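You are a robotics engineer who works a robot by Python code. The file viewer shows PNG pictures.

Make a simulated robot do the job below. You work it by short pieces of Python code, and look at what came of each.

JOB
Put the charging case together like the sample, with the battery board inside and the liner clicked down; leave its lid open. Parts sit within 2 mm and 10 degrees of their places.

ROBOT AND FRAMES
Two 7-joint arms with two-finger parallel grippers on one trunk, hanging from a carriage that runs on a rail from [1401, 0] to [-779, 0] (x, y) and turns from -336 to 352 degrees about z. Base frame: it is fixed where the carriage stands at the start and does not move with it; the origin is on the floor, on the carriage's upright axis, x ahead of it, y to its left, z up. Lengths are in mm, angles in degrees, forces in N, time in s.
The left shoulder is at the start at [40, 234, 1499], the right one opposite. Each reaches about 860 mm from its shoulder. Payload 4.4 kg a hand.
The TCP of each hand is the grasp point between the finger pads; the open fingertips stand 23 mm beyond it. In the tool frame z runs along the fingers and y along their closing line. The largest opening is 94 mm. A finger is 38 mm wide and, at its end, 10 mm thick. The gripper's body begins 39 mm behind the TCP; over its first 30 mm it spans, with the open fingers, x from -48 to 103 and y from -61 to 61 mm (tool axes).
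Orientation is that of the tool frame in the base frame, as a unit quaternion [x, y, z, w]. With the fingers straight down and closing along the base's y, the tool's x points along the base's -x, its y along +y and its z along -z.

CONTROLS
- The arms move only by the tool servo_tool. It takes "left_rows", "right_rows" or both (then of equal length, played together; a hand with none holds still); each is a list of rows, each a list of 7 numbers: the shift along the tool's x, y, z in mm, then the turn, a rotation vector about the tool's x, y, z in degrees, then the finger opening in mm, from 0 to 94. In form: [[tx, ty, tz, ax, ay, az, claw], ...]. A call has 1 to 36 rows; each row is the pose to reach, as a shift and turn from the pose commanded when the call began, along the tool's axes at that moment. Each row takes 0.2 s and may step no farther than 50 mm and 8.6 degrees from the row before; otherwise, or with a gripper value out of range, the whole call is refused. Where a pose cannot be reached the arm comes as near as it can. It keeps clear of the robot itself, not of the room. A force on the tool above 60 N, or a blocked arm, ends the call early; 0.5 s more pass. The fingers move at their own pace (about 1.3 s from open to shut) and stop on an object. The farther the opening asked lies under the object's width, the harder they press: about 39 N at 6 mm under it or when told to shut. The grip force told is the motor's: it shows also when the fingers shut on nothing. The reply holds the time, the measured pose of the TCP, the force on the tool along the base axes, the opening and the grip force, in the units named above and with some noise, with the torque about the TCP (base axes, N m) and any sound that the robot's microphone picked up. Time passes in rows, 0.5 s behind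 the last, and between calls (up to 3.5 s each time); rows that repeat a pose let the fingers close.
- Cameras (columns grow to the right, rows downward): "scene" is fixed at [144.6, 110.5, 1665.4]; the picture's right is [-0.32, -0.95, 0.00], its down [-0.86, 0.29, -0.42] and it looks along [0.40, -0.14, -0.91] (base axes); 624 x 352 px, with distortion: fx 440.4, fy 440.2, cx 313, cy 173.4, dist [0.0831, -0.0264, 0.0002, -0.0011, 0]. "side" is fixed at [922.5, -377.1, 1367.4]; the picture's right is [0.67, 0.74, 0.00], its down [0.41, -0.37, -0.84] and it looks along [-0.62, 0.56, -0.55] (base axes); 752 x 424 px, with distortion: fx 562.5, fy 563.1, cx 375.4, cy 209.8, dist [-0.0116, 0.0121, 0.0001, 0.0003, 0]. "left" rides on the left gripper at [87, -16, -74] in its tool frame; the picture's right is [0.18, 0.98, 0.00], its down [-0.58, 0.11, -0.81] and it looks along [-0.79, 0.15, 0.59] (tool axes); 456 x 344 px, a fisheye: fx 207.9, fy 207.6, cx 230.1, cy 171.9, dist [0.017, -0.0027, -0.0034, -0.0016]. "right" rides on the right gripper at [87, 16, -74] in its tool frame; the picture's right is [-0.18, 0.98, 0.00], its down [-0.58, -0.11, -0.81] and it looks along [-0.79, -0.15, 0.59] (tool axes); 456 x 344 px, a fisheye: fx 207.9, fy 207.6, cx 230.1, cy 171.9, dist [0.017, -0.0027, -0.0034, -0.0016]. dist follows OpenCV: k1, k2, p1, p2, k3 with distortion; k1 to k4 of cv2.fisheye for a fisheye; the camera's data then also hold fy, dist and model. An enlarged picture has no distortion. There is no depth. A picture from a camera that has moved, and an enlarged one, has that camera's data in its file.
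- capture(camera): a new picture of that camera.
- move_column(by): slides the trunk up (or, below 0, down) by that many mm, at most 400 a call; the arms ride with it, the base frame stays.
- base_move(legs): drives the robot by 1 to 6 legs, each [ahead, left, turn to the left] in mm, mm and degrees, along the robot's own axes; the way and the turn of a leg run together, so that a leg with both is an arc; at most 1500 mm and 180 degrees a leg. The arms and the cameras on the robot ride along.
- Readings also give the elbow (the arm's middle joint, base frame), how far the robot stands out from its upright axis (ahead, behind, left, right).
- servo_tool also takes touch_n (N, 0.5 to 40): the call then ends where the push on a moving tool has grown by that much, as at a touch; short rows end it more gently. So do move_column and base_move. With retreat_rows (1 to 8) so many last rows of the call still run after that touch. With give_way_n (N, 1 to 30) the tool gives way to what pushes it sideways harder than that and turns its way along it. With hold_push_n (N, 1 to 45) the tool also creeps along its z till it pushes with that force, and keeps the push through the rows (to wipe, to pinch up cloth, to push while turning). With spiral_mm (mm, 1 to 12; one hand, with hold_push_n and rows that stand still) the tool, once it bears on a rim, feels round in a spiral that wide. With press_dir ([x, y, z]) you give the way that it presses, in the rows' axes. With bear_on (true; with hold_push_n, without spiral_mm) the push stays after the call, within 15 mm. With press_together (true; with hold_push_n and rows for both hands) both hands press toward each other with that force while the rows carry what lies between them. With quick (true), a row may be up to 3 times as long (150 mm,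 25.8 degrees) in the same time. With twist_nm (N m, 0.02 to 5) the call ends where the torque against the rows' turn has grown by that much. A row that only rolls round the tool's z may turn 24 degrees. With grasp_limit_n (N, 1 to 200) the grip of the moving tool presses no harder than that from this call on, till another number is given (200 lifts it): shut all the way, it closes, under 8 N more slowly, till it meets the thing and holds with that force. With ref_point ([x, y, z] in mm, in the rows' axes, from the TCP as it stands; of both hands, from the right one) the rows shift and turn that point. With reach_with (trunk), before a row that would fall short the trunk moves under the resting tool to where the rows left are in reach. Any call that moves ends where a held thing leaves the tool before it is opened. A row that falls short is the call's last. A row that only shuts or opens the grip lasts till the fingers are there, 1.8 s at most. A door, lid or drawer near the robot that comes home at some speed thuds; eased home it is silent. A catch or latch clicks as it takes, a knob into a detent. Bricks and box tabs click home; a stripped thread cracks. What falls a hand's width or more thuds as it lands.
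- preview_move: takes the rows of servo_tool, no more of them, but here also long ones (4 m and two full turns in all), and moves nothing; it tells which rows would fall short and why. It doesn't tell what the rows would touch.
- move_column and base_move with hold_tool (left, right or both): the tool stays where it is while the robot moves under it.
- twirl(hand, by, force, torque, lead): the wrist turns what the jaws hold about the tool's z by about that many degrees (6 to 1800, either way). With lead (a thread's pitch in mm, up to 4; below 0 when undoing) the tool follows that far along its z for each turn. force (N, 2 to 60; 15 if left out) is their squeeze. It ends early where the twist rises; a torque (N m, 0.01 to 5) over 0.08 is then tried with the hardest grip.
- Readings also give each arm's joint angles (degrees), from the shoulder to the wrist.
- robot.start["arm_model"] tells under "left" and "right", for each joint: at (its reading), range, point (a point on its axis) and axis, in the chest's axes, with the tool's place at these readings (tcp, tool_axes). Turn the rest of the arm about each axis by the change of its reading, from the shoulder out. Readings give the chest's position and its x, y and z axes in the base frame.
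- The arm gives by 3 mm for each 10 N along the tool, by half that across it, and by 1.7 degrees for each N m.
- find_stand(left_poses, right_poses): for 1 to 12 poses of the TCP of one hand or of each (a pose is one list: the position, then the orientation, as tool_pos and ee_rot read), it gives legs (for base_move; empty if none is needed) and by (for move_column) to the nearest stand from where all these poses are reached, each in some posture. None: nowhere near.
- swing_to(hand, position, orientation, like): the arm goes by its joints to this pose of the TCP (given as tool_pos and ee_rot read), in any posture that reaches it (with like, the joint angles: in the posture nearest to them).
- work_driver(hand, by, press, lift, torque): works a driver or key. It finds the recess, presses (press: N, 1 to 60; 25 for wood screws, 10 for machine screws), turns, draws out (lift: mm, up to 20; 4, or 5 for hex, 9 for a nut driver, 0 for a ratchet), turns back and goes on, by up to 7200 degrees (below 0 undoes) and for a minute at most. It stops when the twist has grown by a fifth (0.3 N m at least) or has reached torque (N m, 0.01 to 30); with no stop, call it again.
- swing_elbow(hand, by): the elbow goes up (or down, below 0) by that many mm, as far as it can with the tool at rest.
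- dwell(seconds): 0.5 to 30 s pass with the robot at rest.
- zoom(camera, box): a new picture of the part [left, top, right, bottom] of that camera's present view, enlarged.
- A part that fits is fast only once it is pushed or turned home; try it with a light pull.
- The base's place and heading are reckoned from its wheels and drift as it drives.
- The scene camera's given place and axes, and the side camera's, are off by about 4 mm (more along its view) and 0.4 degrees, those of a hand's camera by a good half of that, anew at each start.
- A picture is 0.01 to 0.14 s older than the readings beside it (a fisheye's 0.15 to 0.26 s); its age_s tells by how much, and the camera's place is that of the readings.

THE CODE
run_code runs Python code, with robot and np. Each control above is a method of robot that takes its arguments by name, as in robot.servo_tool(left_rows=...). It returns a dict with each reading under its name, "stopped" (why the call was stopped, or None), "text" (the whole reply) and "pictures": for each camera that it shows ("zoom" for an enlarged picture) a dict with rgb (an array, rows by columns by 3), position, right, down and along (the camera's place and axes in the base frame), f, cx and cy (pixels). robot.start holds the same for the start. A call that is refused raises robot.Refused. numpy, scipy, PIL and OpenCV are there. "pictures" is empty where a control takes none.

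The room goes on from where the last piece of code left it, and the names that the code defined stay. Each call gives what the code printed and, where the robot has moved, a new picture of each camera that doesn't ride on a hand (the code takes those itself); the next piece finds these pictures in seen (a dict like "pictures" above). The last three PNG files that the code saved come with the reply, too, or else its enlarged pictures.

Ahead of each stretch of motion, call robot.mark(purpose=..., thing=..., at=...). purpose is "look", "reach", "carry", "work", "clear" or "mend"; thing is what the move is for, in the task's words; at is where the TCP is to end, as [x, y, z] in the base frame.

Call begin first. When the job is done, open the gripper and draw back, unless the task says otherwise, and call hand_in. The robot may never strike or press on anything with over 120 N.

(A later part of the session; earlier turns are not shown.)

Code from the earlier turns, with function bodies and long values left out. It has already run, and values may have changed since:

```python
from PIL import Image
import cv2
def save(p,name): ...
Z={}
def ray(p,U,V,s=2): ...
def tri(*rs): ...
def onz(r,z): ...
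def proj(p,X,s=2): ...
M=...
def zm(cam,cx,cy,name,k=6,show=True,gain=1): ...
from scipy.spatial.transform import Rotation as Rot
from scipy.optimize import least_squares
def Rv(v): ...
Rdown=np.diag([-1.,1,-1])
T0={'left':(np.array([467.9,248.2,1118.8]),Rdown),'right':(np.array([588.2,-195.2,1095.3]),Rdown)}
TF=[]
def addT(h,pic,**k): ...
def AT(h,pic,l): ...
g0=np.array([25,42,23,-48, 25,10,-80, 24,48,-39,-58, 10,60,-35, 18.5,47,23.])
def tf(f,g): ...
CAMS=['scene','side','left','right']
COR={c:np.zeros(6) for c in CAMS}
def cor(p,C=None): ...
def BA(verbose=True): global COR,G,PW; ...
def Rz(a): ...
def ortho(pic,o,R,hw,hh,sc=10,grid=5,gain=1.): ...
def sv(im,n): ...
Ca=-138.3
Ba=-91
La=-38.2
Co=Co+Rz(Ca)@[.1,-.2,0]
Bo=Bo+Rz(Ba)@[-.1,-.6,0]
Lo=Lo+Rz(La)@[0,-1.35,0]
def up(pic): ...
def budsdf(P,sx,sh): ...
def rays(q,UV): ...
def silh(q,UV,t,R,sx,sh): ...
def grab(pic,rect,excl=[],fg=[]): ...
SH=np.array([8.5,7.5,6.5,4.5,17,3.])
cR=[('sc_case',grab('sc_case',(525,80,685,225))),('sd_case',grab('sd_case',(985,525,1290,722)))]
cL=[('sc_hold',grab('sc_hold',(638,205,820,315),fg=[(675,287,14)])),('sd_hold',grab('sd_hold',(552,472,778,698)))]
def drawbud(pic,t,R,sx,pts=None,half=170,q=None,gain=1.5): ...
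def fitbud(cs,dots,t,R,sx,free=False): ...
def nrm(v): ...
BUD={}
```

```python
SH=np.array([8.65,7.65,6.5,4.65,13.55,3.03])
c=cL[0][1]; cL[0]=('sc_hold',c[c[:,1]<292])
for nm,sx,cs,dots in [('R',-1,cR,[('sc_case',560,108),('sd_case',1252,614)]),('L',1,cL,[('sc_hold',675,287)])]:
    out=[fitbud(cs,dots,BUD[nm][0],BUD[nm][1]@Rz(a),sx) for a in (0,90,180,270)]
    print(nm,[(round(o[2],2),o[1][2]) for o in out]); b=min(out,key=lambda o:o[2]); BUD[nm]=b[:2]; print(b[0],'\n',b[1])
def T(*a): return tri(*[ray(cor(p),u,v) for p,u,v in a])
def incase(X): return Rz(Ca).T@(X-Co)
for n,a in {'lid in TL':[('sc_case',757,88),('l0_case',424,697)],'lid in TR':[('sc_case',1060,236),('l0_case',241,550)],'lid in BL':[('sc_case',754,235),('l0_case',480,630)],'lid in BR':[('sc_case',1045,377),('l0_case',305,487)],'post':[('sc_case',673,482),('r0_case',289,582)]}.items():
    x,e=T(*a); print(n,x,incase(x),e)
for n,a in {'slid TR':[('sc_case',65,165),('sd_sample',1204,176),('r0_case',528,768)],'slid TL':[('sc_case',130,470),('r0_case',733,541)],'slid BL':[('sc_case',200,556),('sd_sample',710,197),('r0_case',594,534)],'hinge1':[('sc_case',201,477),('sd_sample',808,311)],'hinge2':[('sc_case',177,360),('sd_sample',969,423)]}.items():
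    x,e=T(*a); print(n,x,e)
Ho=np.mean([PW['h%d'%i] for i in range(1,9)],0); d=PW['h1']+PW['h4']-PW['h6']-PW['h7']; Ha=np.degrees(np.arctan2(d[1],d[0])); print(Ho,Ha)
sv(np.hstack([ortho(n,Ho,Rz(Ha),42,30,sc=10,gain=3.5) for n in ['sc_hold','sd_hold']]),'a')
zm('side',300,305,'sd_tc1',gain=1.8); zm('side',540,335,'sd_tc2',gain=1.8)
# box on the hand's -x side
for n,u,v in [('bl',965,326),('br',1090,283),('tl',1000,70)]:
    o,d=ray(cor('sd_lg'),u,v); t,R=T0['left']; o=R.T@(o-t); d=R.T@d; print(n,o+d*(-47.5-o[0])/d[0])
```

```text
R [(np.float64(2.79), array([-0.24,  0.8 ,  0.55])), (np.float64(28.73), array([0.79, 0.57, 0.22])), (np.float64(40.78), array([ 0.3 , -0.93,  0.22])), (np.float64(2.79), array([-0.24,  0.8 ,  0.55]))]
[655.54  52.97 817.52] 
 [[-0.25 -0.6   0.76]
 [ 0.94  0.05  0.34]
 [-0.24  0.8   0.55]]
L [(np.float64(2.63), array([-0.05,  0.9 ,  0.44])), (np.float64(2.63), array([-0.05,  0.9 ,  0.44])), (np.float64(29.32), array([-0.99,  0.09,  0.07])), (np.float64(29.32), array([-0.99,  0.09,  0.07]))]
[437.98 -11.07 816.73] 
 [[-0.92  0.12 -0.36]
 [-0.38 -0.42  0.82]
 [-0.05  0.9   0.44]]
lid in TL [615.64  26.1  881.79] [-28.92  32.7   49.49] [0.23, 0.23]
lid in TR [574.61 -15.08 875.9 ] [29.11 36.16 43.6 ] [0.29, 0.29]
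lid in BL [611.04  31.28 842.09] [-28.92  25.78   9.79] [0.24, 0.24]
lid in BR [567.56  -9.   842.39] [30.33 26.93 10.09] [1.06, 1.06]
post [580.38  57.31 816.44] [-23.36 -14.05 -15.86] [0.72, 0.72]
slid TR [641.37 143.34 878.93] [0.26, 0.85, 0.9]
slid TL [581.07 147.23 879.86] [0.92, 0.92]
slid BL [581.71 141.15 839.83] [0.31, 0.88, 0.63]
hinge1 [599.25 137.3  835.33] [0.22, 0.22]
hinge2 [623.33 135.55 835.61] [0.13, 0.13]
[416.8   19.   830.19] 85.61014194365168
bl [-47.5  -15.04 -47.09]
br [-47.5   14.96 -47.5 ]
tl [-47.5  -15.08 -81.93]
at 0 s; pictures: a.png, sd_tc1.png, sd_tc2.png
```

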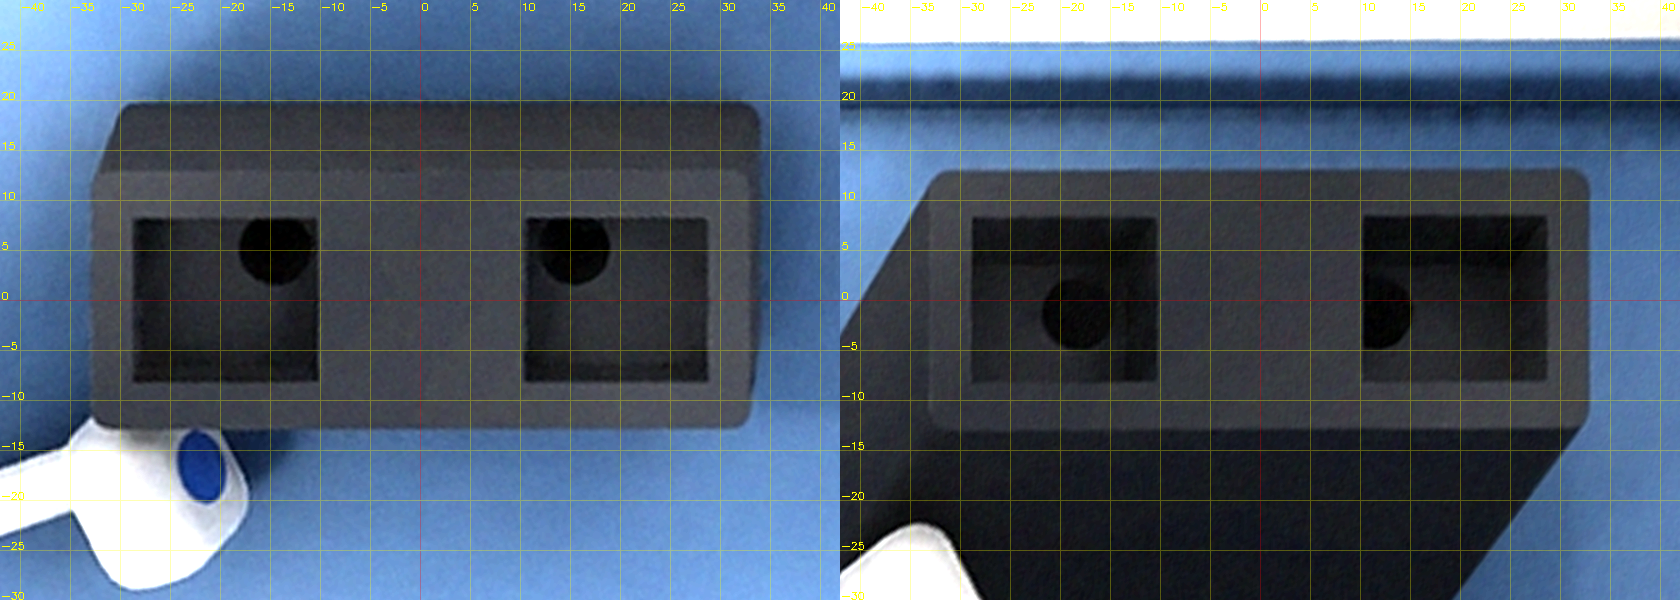

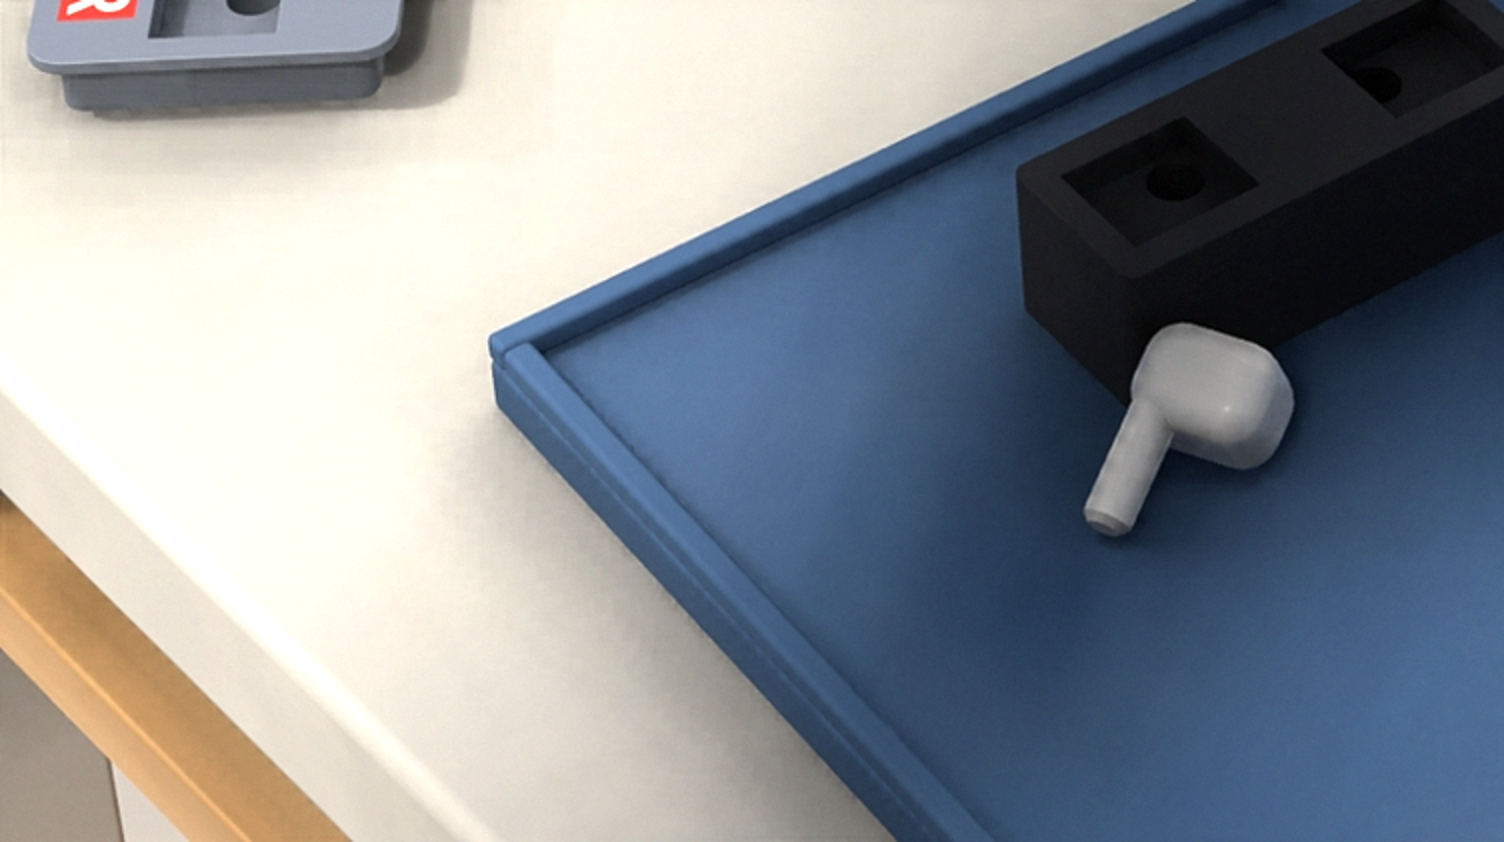

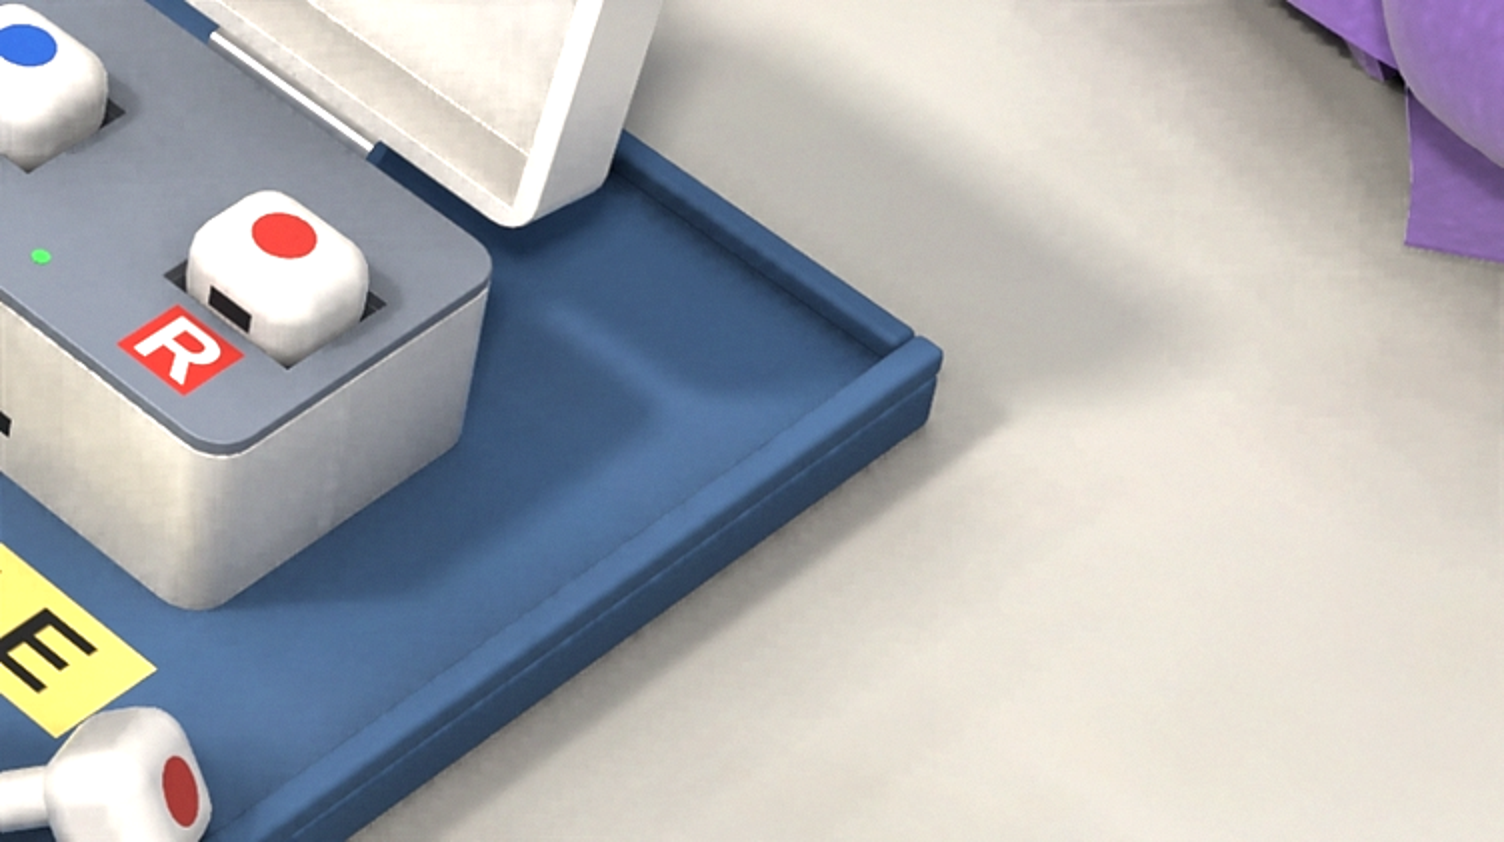

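```python
print(T(('sc_hold',1155,546),('sd_tc1',490,338)), T(('sc_lg',1001,185),('sd_tc2',942,353),('l0_case',892,776)))
print(onz(ray(cor('sc_case'),1000,8),811.5),onz(ray(cor('sc_case'),200,195),811.5),onz(ray(cor('sc_hold'),985,2),811.5))
def boxpts(lo,hi): return np.array([[x,y,z] for x in(lo[0],hi[0]) for y in (lo[1],hi[1]) for z in (lo[2],hi[2])],float)
ED=[(a,b) for a in range(8) for b in range(a) if bin(a^b).count('1')==1]
def drawbox(im,q,t,R,lo,hi,col=(0,255,0)):
    uv=proj(q,t+boxpts(lo,hi)@R.T)
    for a,b in ED: cv2.line(im,tuple(int(v) for v in np.round(uv[a]*16)),tuple(int(v) for v in np.round(uv[b]*16)),col,1,cv2.LINE_AA,4)
    return im
LIDA=11.
def lidpose(): return Co+Rz(Ca)@[0,25.3,2.5], Rz(Ca)@Rv([-LIDA,0,0])
ims=[]
for n in ['sc_case','sd_case','l0_case']:
    im=up(n); drawbox(im,cor(n),*lidpose(),[-33,0,1],[33,14,49]); drawbox(im,cor(n),Co,Rz(Ca),[-33,-24,-24],[33,24,0],(255,0,0)); ims.append(im)
sv(np.hstack([ims[0][:700,580:1150],ims[1][:700,120:880],ims[2][200:900,180:640]]),'a')
zm('side',288,200,'sd_box',show=False); im=np.clip(up('sd_box')*2.,0,255).astype('uint8'); drawbox(im,cor('sd_box'),*T0['right'],[-48,-15,-82],[-26,15,-47]); sv(im,'b')
```

```text
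(array([367.82, -67.62, 813.41]), [0.55, 0.55]) (array([673.75, 179.64, 810.8 ]), [0.86, 0.53, 1.29])
[660.27 -30.34 811.5 ] [669.95 123.59 811.5 ] [471.02 -75.87 811.5 ]
at 0 s; pictures: a.png, b.png
```

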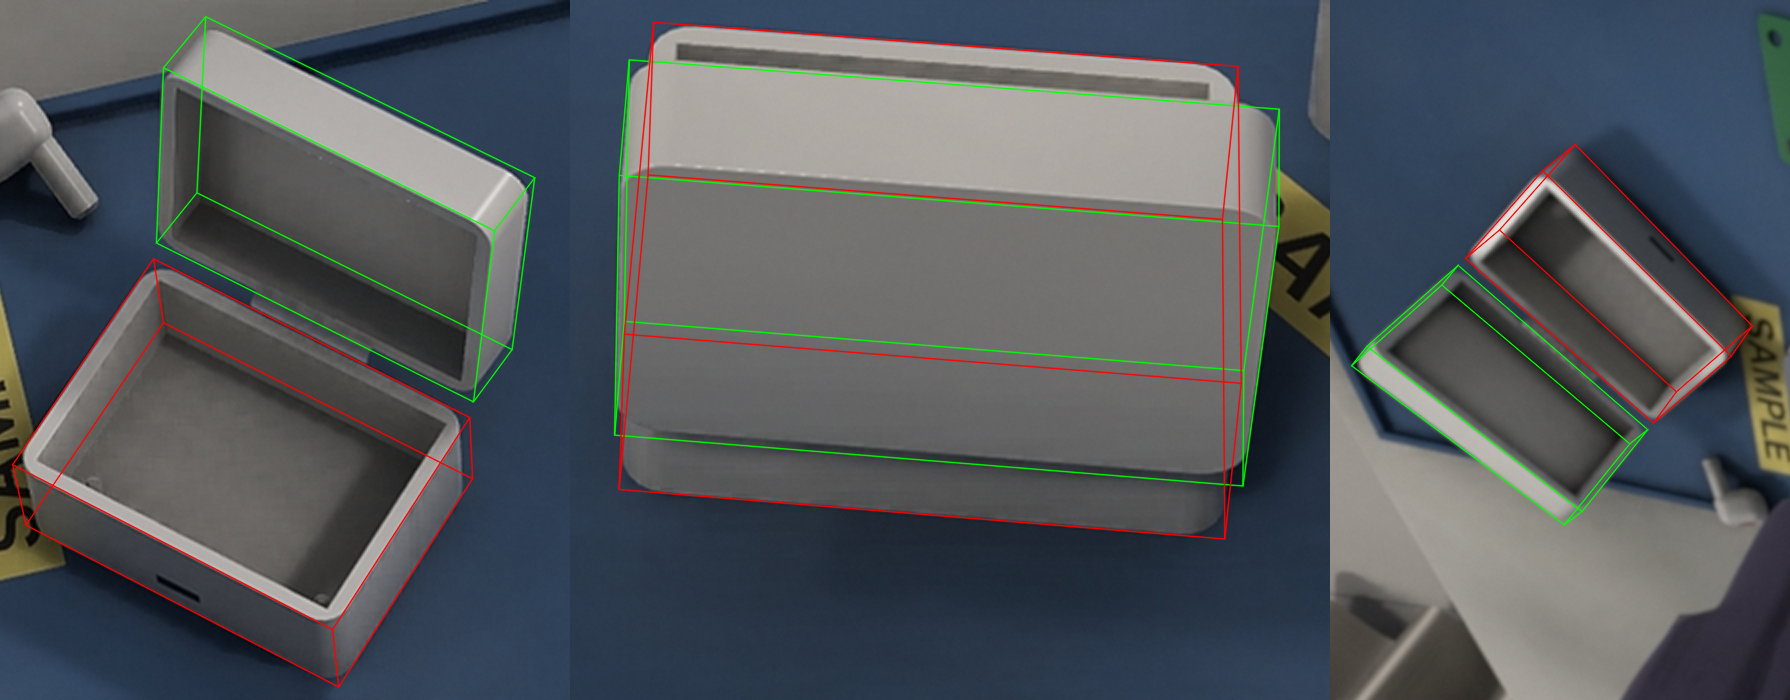

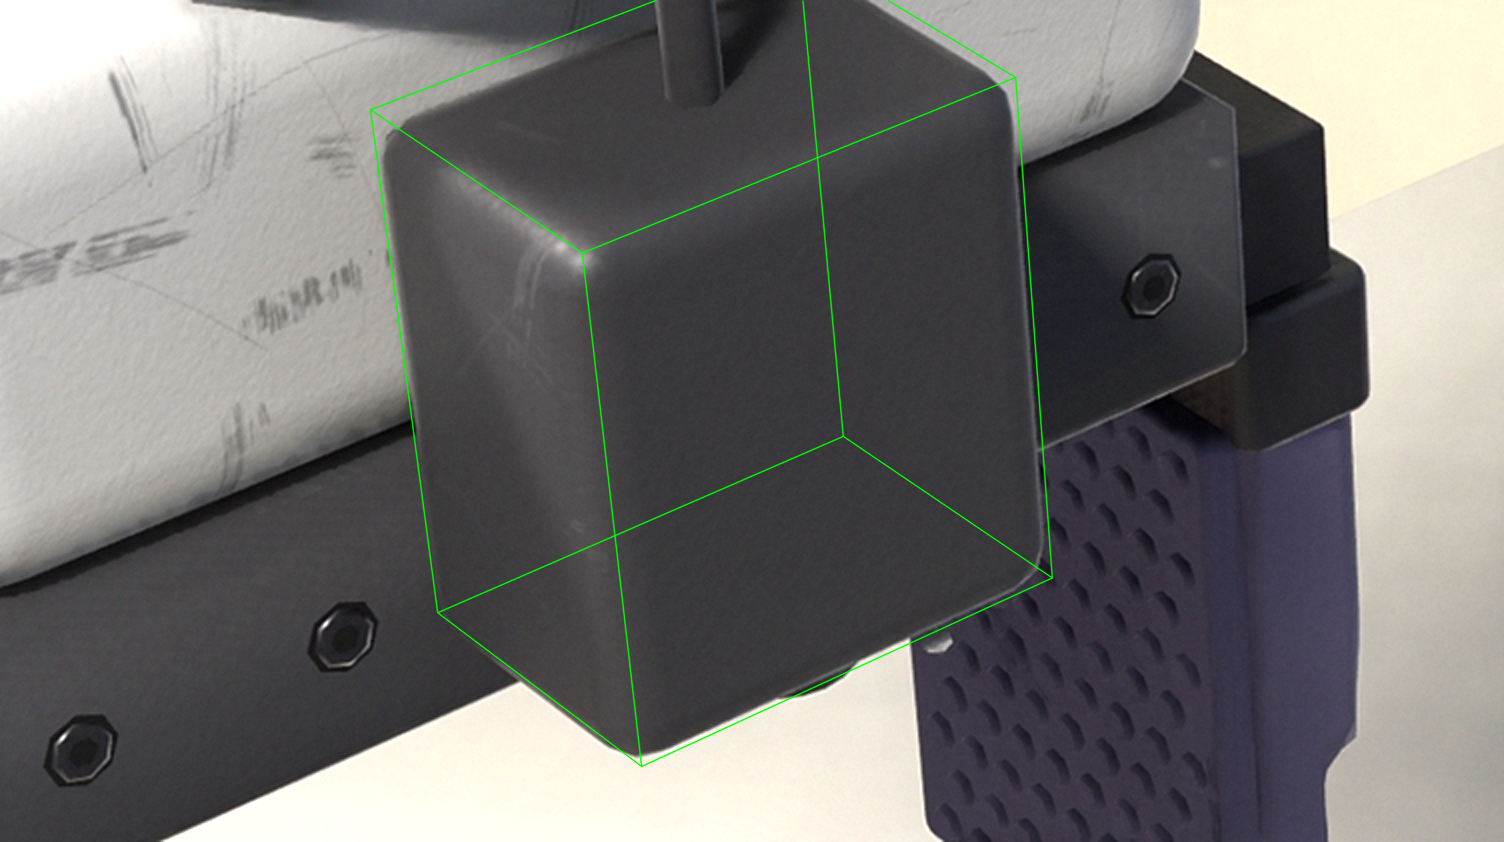

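```python
AM=robot.start['arm_model']
def fk(h,q):
    m=AM[h]; R=np.eye(3); t=np.zeros(3); pts=[]
    for i in range(7):
        p=np.array(m['point'][i]); pts.append(R@p+t); Ri=Rv(np.array(m['axis'][i])*(q[i]-m['at'][i]))
        t=t+R@(p-Ri@p); R=R@Ri
    return R@np.array(m['tcp'])+t, R@np.array(m['tool_axes']).T, np.array(pts)
def ik(h,p,R,chest,q0=None):
    m=AM[h]; lo,hi=np.array(m['range']).T; q0=np.clip(m['at'] if q0 is None else q0,lo+1,hi-1)
    def res(q):
        t,RR,_=fk(h,q); return np.r_[t+chest-p,3*np.degrees(Rot.from_matrix(RR.T@R).as_rotvec()),.003*(q-q0)]
    s=least_squares(res,q0,bounds=(lo,hi)); return s.x,round(float(np.linalg.norm(s.fun[:6])),1)
def Rtool(yaw,pitch=0,roll=0):
    # tool x at azimuth yaw, fingers down; pitch>0 raises tool x (fingers swing toward +x)
    return Rz(yaw)@np.diag([1.,-1,-1])@Rv([0,pitch,0])@Rv([roll,0,0])
def quat(R): return Rot.from_matrix(R).as_quat().tolist()
KP={'board':('left',[505,122,836],Rtool(179)),'caseB':('left',[572,31,839],Rtool(131.7)),'liner':('right',[270,-42,828],Rtool(231.8)),'caseL':('right',[572,31,853],Rtool(131.7)),'linerl':('left',[270,-42,828],Rtool(231.8)),
'red':('left',[669,59,835],Rtool(22)),'blue':('left',[460,-20,833],Rtool(114)),'hold_t':('left',[392,38,858],Rtool(-4.4,60)),'hold_v':('left',[417,20,855],Rtool(-4.4))}
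for ch in [(0,0,1320),(0,0,1260),(0,0,1200),(80,0,1320)]:
    print(ch)
    for k,(h,p,R) in KP.items():
        q0=np.array(AM[h]['at']); yaw=np.degrees(np.arctan2(R[1,1],R[0,1]))+90; 
        if yaw<-50: yaw+=360
        q0[6]+=(yaw-180)*(1 if h=='left' else -1)*.8
        q,e=ik(h,np.array(p),R,np.array(ch),q0); print('  ',k,q.round(),e,(fk(h,q)[2][3]+ch).round())
print(robot.find_stand(left_poses=[list(p)+quat(R) for k,(h,p,R) in KP.items() if h=='left' and k!='linerl'],right_poses=[list(p)+quat(R) for h,p,R in KP.values() if h=='right'])['text'])
```

```text
(0, 0, 1320)
   board [ 22.   5. -27.  80.  15. -98.  25.] 0.0 [207. 256. 984.]
   caseB [ 37.  -6. -31.  54.  13. -89. -20.] 0.0 [ 283.  179. 1039.]
   liner [ 13.  21. -64. 112.  21. -98.  16.] 0.0 [ 135. -339.  972.]
   caseL [ 46.  -7. -52.  47.  32. -84.  89.] 0.0 [ 319. -167. 1077.]
   linerl [  -4.   -4.  -45.  103.   -6. -103.   96.] 0.0 [ 38. 185. 947.]
   red [  60.  -10.  -56.   10.   46.  -63. -138.] 19.8 [ 363.  144. 1151.]
   blue [ 22.  -5. -38.  77.  10. -97. -27.] 0.0 [202. 181. 985.]
   hold_t [   5.   19.  -60.  106.  -41.  -62. -110.] 0.0 [ 87. 330. 960.]
   hold_v [  19.    5.  -43.   93.   16. -103. -139.] 0.0 [182. 243. 972.]
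(0, 0, 1260)
   board [  24.    6.  -26.   89.   16. -107.   26.] 0.0 [217. 260. 929.]
   caseB [ 37.  -5. -31.  65.  15. -99. -18.] 0.0 [286. 188. 980.]
   liner [  16.   20.  -63.  121.   24. -108.   19.] 0.0 [ 151. -338.  916.]
   caseL [ 47.  -4. -51.  58.  33. -93.  93.] 0.0 [ 326. -184. 1021.]
   linerl [  -2.   -5.  -47.  111.   -5. -114.   96.] 0.0 [ 50. 178. 889.]
   red [  63.  -12.  -32.   10.   24.  -73. -140.] 0.9 [ 376.  141. 1119.]
   blue [  24.   -5.  -38.   85.   11. -107.  -26.] 0.0 [212. 183. 930.]
   hold_t [   6.   19.  -58.  116.  -36.  -70. -118.] 0.0 [ 94. 333. 901.]
   hold_v [  21.    5.  -43.  100.   19. -113. -137.] 0.0 [198. 243. 919.]
(0, 0, 1200)
   board [  29.    9.  -30.   95.   24. -115.   32.] 0.0 [242. 281. 886.]
   caseB [  39.   -4.  -30.   72.   16. -108.  -17.] 0.0 [296. 191. 929.]
   liner [  24.   21.  -66.  128.   34. -115.   28.] 0.0 [ 198. -340.  876.]
   caseL [  50.   -3.  -50.   66.   35. -102.   95.] 0.0 [ 337. -193.  974.]
   linerl [  29.    9.  -72.  118.   33. -115.  137.] 0.0 [229. 262. 876.]
   red [  57.   -7.  -29.   37.   20.  -91. -135.] 0.0 [ 364.  175. 1019.]
   blue [  29.   -3.  -41.   92.   18. -115.  -20.] 0.0 [240. 195. 884.]
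   hold_t [   9.   19.  -58.  124.  -32.  -79. -124.] 0.0 [114. 329. 844.]
   hold_v [  34.   12.  -53.  106.   37. -115. -121.] 0.0 [263. 285. 902.]
(80, 0, 1320)
   board [  11.    9.  -28.   96.   13. -102.   28.] 0.0 [219. 276. 960.]
   caseB [ 24.  -2. -34.  76.  12. -97. -15.] 0.0 [296. 206. 989.]
   liner [   6.   23.  -69.  119.   13. -100.   21.] 0.0 [ 165. -351.  966.]
   caseL [ 35.   0. -54.  71.  28. -93.  98.] 0.0 [ 351. -210. 1025.]
   linerl [ -13.   -1.  -51.  110.  -11. -102.  100.] 0.0 [ 56. 203. 951.]
   red [  39.   -3.  -33.   50.   18.  -86. -131.] 0.0 [ 377.  197. 1048.]
   blue [  12.   -2.  -42.   91.    7. -102.  -23.] 0.0 [221. 201. 960.]
   hold_t [  -0.   23.  -67.  112.  -49.  -69. -104.] 0.0 [131. 352. 963.]
   hold_v [  10.    8.  -48.  105.   13. -106. -134.] 0.0 [207. 263. 956.]
legs: [[150.0, 0.0, 0.0]]
by: -300.0
at 0 s; pictures: scene, side
```

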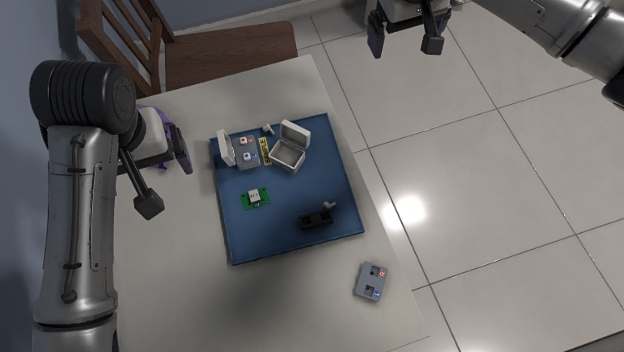

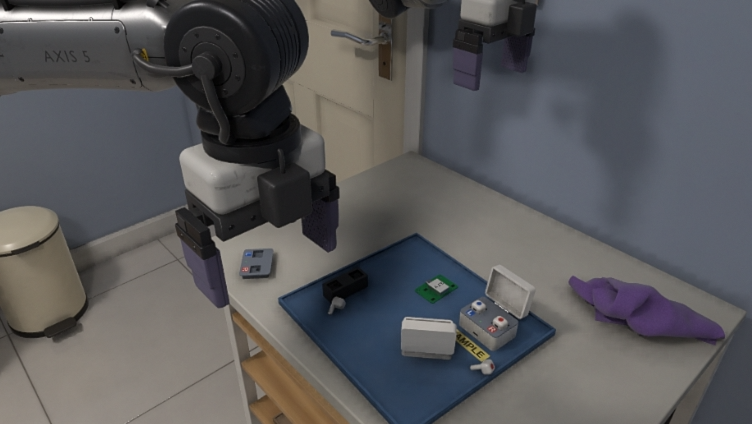

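```python
p=dict(robot.start['pictures']['side']); p['cam']='side'
print([onz(ray(cor(p),u,v,1),800) for u,v in [(415,152),(745,313),(345,415),(228,290)]])
wall=onz(ray(cor(p),745,313,1),800)
def rd(r,h): return np.array(r[h+'_tool_pos']),Rot.from_quat(r[h+'_ee_rot']).as_matrix()
if onz(ray(cor(p),415,152,1),800)[1]>455:
    robot.mark(purpose='reach',thing='battery board',at=[547,248,939])
    r=robot.base_move(legs=[[80,0,0]]); print(r['text'])
    r=robot.move_column(by=-180); print(r['text'])
```

```text
[array([157.89, 430.46, 800.  ]), array([833.71, 421.45, 800.  ]), array([ 579.89, -117.01,  800.  ]), array([ 288.08, -106.65,  800.  ])]
at 0 s; pictures: none, as the robot has not moved
```

```python
zm('scene',90,45,'sc_wall',k=3.6,gain=2); zm('left',310,90,'l0_wall',k=2.4,gain=1.5)
```

```text
at 0 s; pictures: sc_wall.png, l0_wall.png
```

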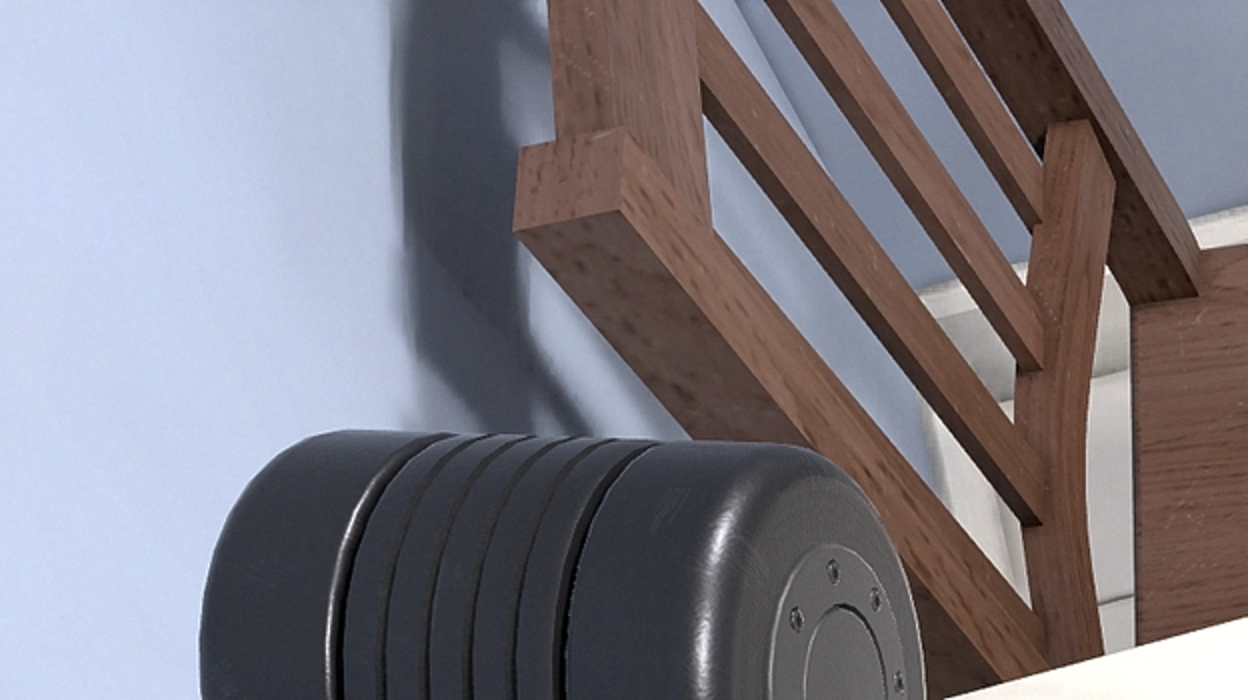

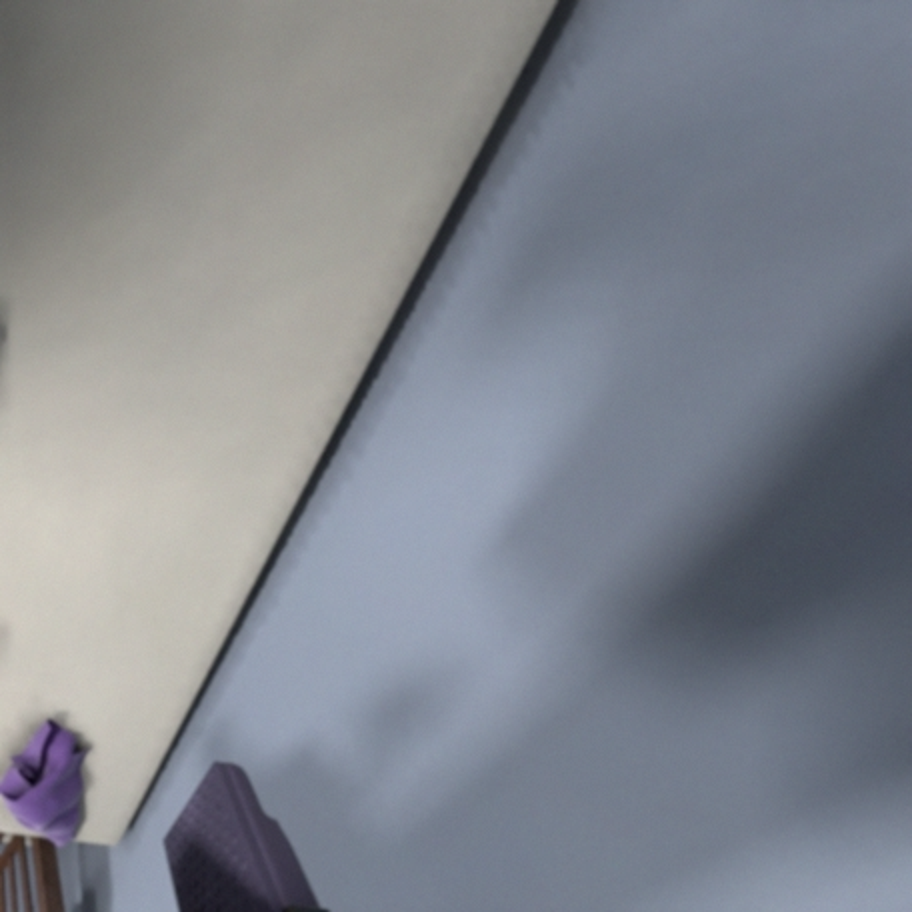

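```python
print([onz(ray(cor('sc_wall'),u,v),90) for u,v in [(920,400),(935,485)]],[onz(ray(cor('l0_wall'),u,v),800) for u,v in [(557,0),(125,835)]])
from scipy.spatial.transform import Slerp
from scipy.ndimage import gaussian_filter1d
CMD={h:[np.array(AM[h]['tcp'])+[0,0,1499.5],Rdown.copy(),94.] for h in('left','right')}
def ang(A,B): return np.degrees(np.linalg.norm(Rot.from_matrix(A.T@B).as_rotvec()))
def plan(h,wps,v=32,w=6.,n=None,blend=.06):
    p0,R0,w0=CMD[h]; W=[(p0,R0,w0)]+[(np.array(a,float),b,c) for a,b,c in wps]
    L=[max(np.linalg.norm(b[0]-a[0])/v,ang(a[1],b[1])/w,.05) for a,b in zip(W,W[1:])]; S=np.r_[0,np.cumsum(L)]
    if n is None: n=int(np.ceil(S[-1]))+1
    s=np.linspace(0,S[-1],401); P=np.stack([np.interp(s,S,[a[0][i] for a in W]) for i in range(3)],1)
    if len(W)>2 and blend:
        E=np.r_[2*P[0]-P[:0:-1],P,2*P[-1]-P[-2::-1]]; P=gaussian_filter1d(E,400*min(blend,.5/S[-1]),axis=0)[400:801]
    sp=np.minimum(1,np.minimum(np.arange(n)+.8,n-np.arange(n)-.3)/2.); u=np.cumsum(sp)/sp.sum()*S[-1]; u[-1]=S[-1]
    sl=Slerp(S,Rot.from_matrix([a[1] for a in W])); out=[]
    for x in u: out.append((np.array([np.interp(x,s,P[:,i]) for i in range(3)]),sl(x).as_matrix(),float(np.interp(x,S,[a[2] for a in W]))))
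    return out
def torows(h,poses):
    p0,R0,_=CMD[h]; return [[float(x) for x in np.r_[R0.T@(p-p0),np.degrees(Rot.from_matrix(R0.T@R).as_rotvec()),w]] for p,R,w in poses]
LAST=None
def rep(r,hs):
    print('t',r.get('t'),'stopped:',r['stopped'],'chest',r.get('chest position'),'out',r.get('stands out'))
    for h in hs:
        p,R=rd(r,h); print(h,'pos',p,'err',p-CMD[h][0],'rot err',np.degrees(Rot.from_matrix(R@CMD[h][1].T).as_rotvec()),'F',r[h+'_ft_force'],'T',r[h+'_torque'],'w',r[h+'_width'],'g',r[h+'_grasp_force'],'\n  q',r[h+'_joint angles'],'elbow',r[h+'_elbow'])
    for k in r:
        if k not in robot.start: print(' ',k,':',r[k])
def go(left=None,right=None,v=32,w=6.,hold=0,dry=False,**kw):
    global LAST
    A={h:a for h,a in(('left',left),('right',right)) if a is not None}
    n=max(len(plan(h,a,v,w)) for h,a in A.items()); PS={h:plan(h,a,v,w,n) for h,a in A.items()}
    rows={h+'_rows':torows(h,ps+[ps[-1]]*hold) for h,ps in PS.items()}
    pv=robot.preview_move(**rows)['text']
    if dry or 'every row' not in pv: print('PREVIEW',n,pv); return None
    r=robot.servo_tool(**rows,**kw); LAST=r
    for h in A:
        CMD[h]=list(PS[h][-1])
        if r['stopped'] or 'hold_push_n' in kw: CMD[h][0]=rd(r,h)[0]
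    rep(r,A); return r
robot.mark(purpose='reach',thing='battery board',at=[505,122,890])
r=go(left=[([410,122.6,1085],Rtool(179),60)],right=[([300,-190,1110],Rtool(205),86)])
```

```text
[array([1631.42,  449.57,   90.  ]), array([1562.77,  451.47,   90.  ])] [array([264.62, 428.13, 800.  ]), array([808.31, 431.42, 800.  ])]
t 2.7 stopped: None chest [0.4, -0.3, 1499.1] out [465.0, 94.0, 436.0, 553.0]
left pos [ 410.4  121.2 1084.4] err [ 0.4 -1.4 -0.6] rot err [ 0.12  0.11 -0.15] F [0.2, 0.5, 0.8] T [0.01, -0.01, -0.01] w 61.1 g 0.1 
  q [22.2, 22.6, -45.0, 108.3, 32.8, -106.4, 49.5] elbow [194.8, 359.1, 1177.5]
right pos [ 300.8 -189.7 1108.7] err [ 0.8  0.3 -1.3] rot err [ 0.25 -0.06 -0.04] F [0.0, -0.1, 0.4] T [0.03, 0.01, -0.02] w 86.9 g 0.1 
  q [16.9, 43.1, -51.9, 131.3, 40.3, -101.9, 39.5] elbow [143.0, -468.4, 1227.1]
  left joints allow a turn about the tool's z of : [250.0, -150.0]
  right joints allow a turn about the tool's z of : [150.0, -260.0]
  the left forearm leant on something, up to 17 N :
at 3 s; pictures: scene, side
```

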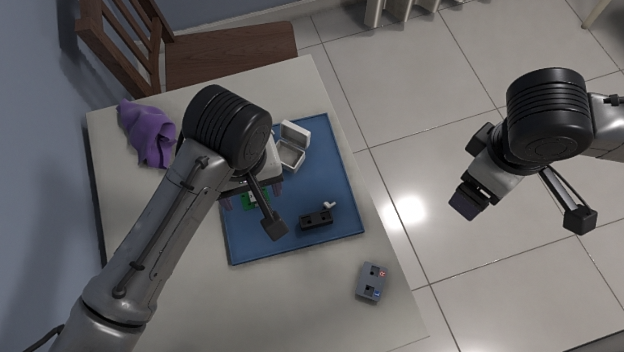

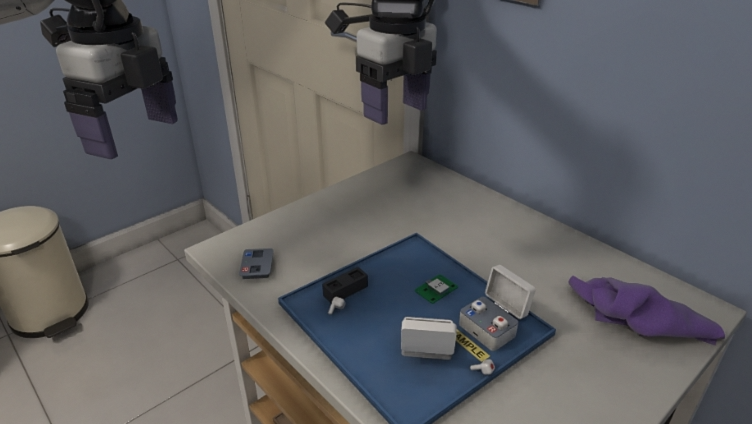

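```python
def tools(r=None):
    r=r or LAST; return {h:rd(r,h) for h in('left','right')}
def px(cam,X):
    p=robot.capture(camera=cam)['pictures'][cam]; d=np.asarray(X,float)-p['position']; x,y,z=d@p['right'],d@p['down'],d@p['along']
    if cam in('left','right'):
        rr=np.hypot(x,y); th=np.arctan2(rr,z); th*=1+.017*th**2-.0027*th**4; return p['cx']+p['f']*th*x/rr,p['cy']+p['f']*th*y/rr
    return p['cx']+p['f']*x/z,p['cy']+p['f']*y/z
def look(cam,X,name,k=6,**kw):
    u,v=px(cam,X); p=zm(cam,u,v,name,k,**kw); p['tools']=tools(); p['stand']=STAND; return p
STAND=0
def camoff(p):
    t,R=p['tools'][p['cam']]; return R.T@(p['position']-t), R.T@np.stack([p['right'],p['down'],p['along']],1)
a=look('left',[530,70,815],'l1',k=3.2); b=look('right',[500,40,815],'r1',k=4); look('side',[410,121,1110],'sd_lg1',k=4.5,gain=1.6)
print(camoff(a)[0],camoff(b)[0],camoff(Z['l0_case'])[0],camoff(Z['r0_case'])[0])
for h in('left','right'): print(fk(h,LAST[h+'_joint angles'])[0]+[0,0,1499.5])
```

```text
[ 85.75 -15.57 -73.06] [ 86.57  17.6  -75.68] [ 86.4 -17.6 -73.2] [ 86.5  18.5 -73.3]
[ 410.52  121.6  1084.89]
[ 300.39 -188.55 1110.28]
at 3 s; pictures: l1.png, r1.png, sd_lg1.png
```

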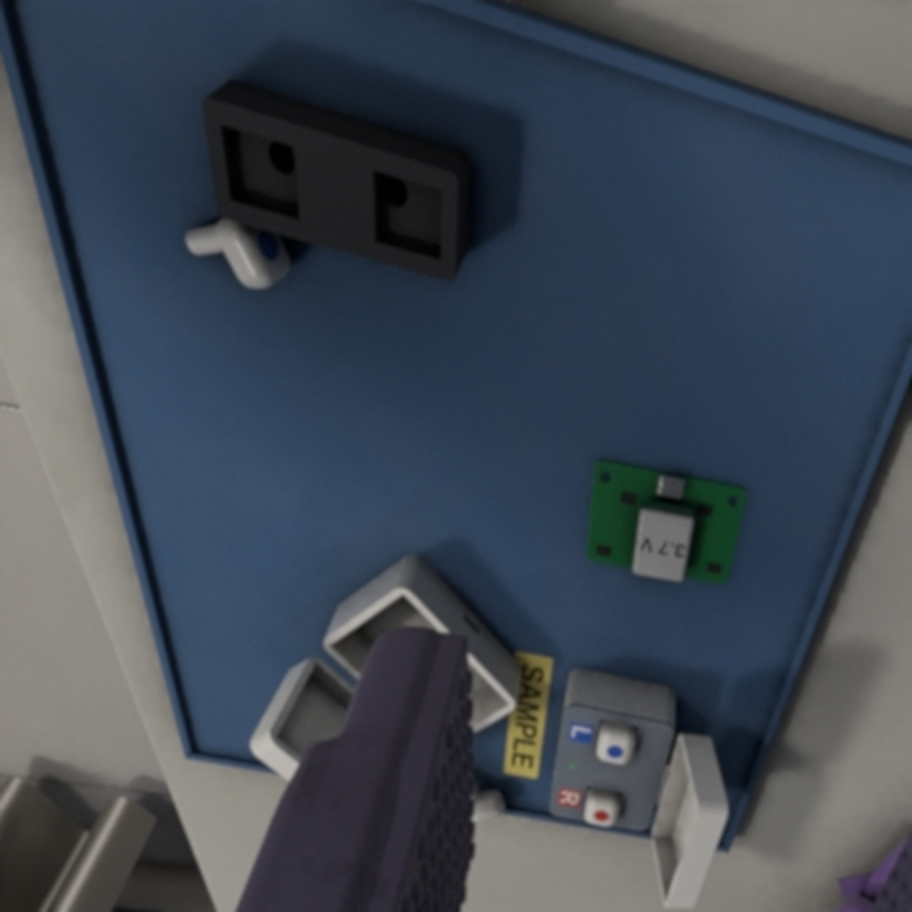

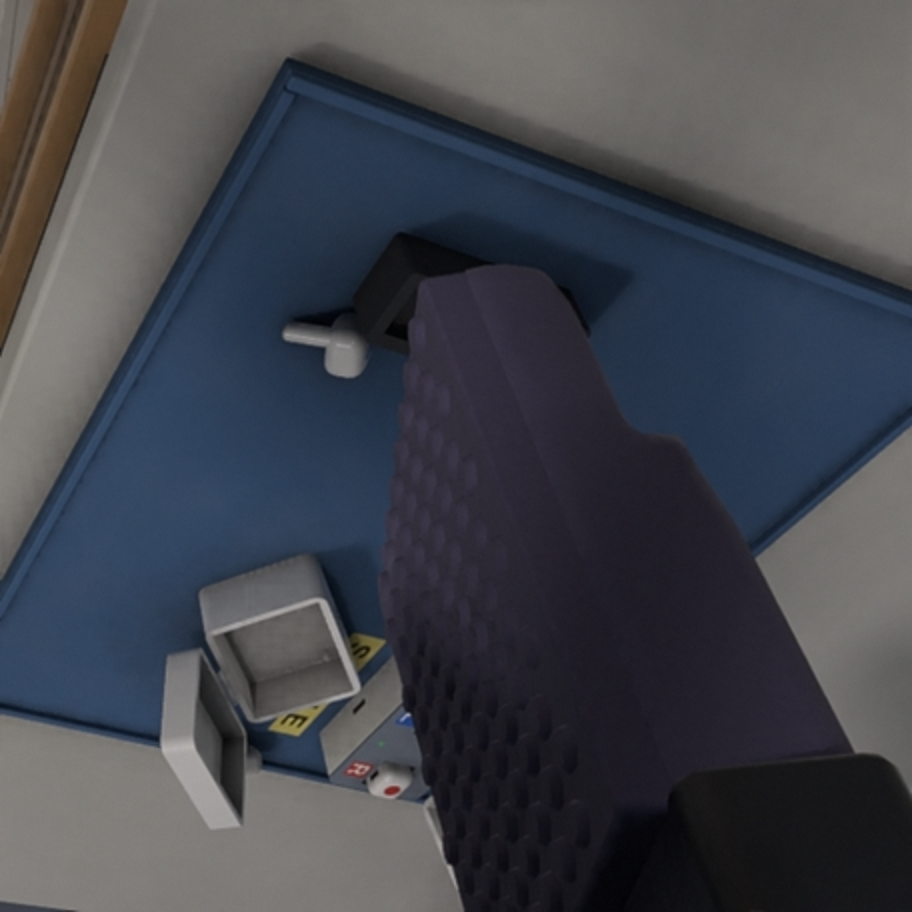

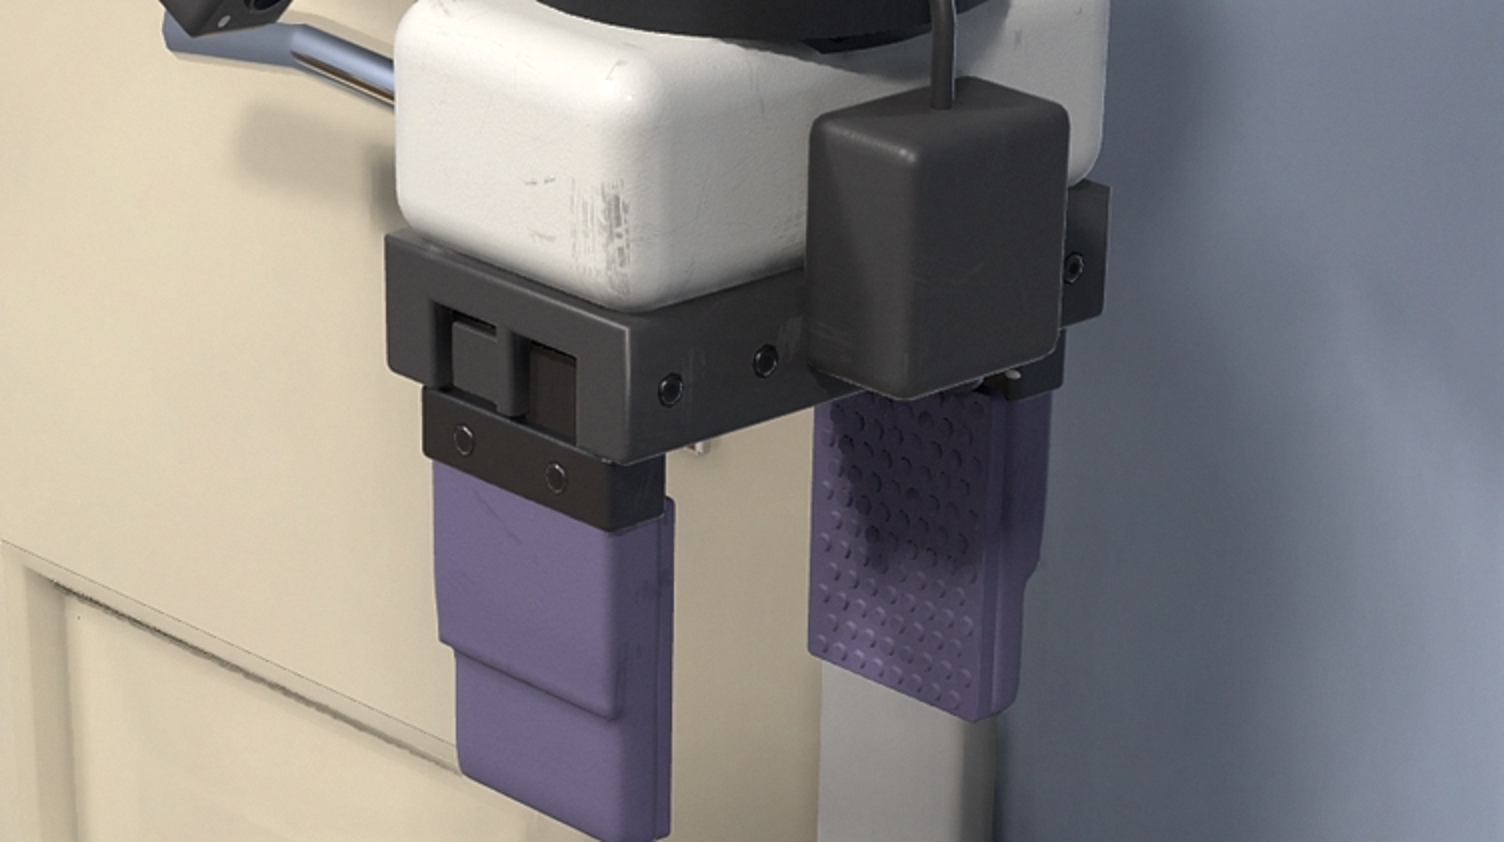

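```python
HC={}
for h,n in(('left','l0_self'),('right','r0_self')): HC[h]=camoff(cor(n)); print(HC[h])
robot.mark(purpose='mend',thing='left elbow clear of the wall',at=[423,-63,1085])
r=robot.base_move(legs=[[0,0,-25]]); print(r['text'])
if not r['stopped']:
    robot.mark(purpose='reach',thing='battery board',at=[423,-63,915])
    r=robot.move_column(by=-170); print(r['text'])
LAST=r
```

```text
(array([ 86.27, -15.78, -73.81]), array([[ 0.18, -0.58, -0.79],
       [ 0.98,  0.11,  0.15],
       [ 0.  , -0.81,  0.59]]))
(array([ 86.45,  17.31, -71.34]), array([[-0.19, -0.58, -0.79],
       [ 0.98, -0.11, -0.15],
       [ 0.  , -0.81,  0.59]]))
t: 4.5
left_tool_pos: [422.4, -65.2, 1084.8]
left_ee_rot: [0.229, 0.973, 0.0, -0.001]
left_ft_force: [-0.4, 0.0, 0.6]
left_torque: [0.02, -0.01, 0.0]
left_width: 61.1
left_grasp_force: 0.1
left_joint angles: [22.2, 22.7, -45.0, 108.3, 32.8, -106.4, 49.4]
left_elbow: [328.6, 242.3, 1178.9]
right_tool_pos: [190.5, -299.0, 1110.1]
right_ee_rot: [0.004, 1.0, 0.001, 0.001]
right_ft_force: [-0.3, -0.2, 0.8]
right_torque: [-0.02, 0.01, -0.01]
right_width: 86.9
right_grasp_force: 0.1
right_joint angles: [16.9, 43.1, -51.9, 131.3, 40.3, -101.9, 39.5]
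right_elbow: [-73.6, -485.7, 1227.3]
trunk travel left (down, up): [-636.0, 134.0]
robot x, y, heading: [-3.1, -0.2, -25.4]
stands out: [465.0, 94.0, 436.0, 552.0]
chest position: [0.4, -0.4, 1499.1]
chest axes: [[0.9036, -0.4284, 0.0], [0.4284, 0.9036, 0.0001], [-0.0001, -0.0001, 1.0]]
t: 7.2
left_tool_pos: [423.9, -64.2, 914.7]
left_ee_rot: [0.229, 0.973, 0.0, -0.001]
left_ft_force: [-0.1, -0.3, -0.8]
left_torque: [0.01, 0.0, 0.05]
left_width: 61.1
left_grasp_force: 0.2
left_joint angles: [22.3, 22.6, -44.9, 108.4, 32.9, -106.6, 49.4]
left_elbow: [331.9, 242.4, 1010.8]
right_tool_pos: [191.0, -298.6, 940.0]
right_ee_rot: [0.004, 1.0, 0.001, 0.001]
right_ft_force: [0.5, -1.4, -0.7]
right_torque: [0.02, 0.01, 0.0]
right_width: 86.9
right_grasp_force: 0.0
right_joint angles: [16.8, 43.0, -51.7, 131.3, 40.3, -102.0, 39.4]
right_elbow: [-70.8, -487.7, 1054.0]
trunk travel left (down, up): [-466.0, 304.0]
robot x, y, heading: [-3.1, -0.2, -25.4]
stands out: [465.0, 94.0, 435.0, 552.0]
chest position: [-0.1, 0.1, 1329.9]
chest axes: [[0.9034, -0.4288, 0.0], [0.4288, 0.9034, 0.0], [0.0, 0.0, 1.0]]
at 7 s; pictures: scene, side
```

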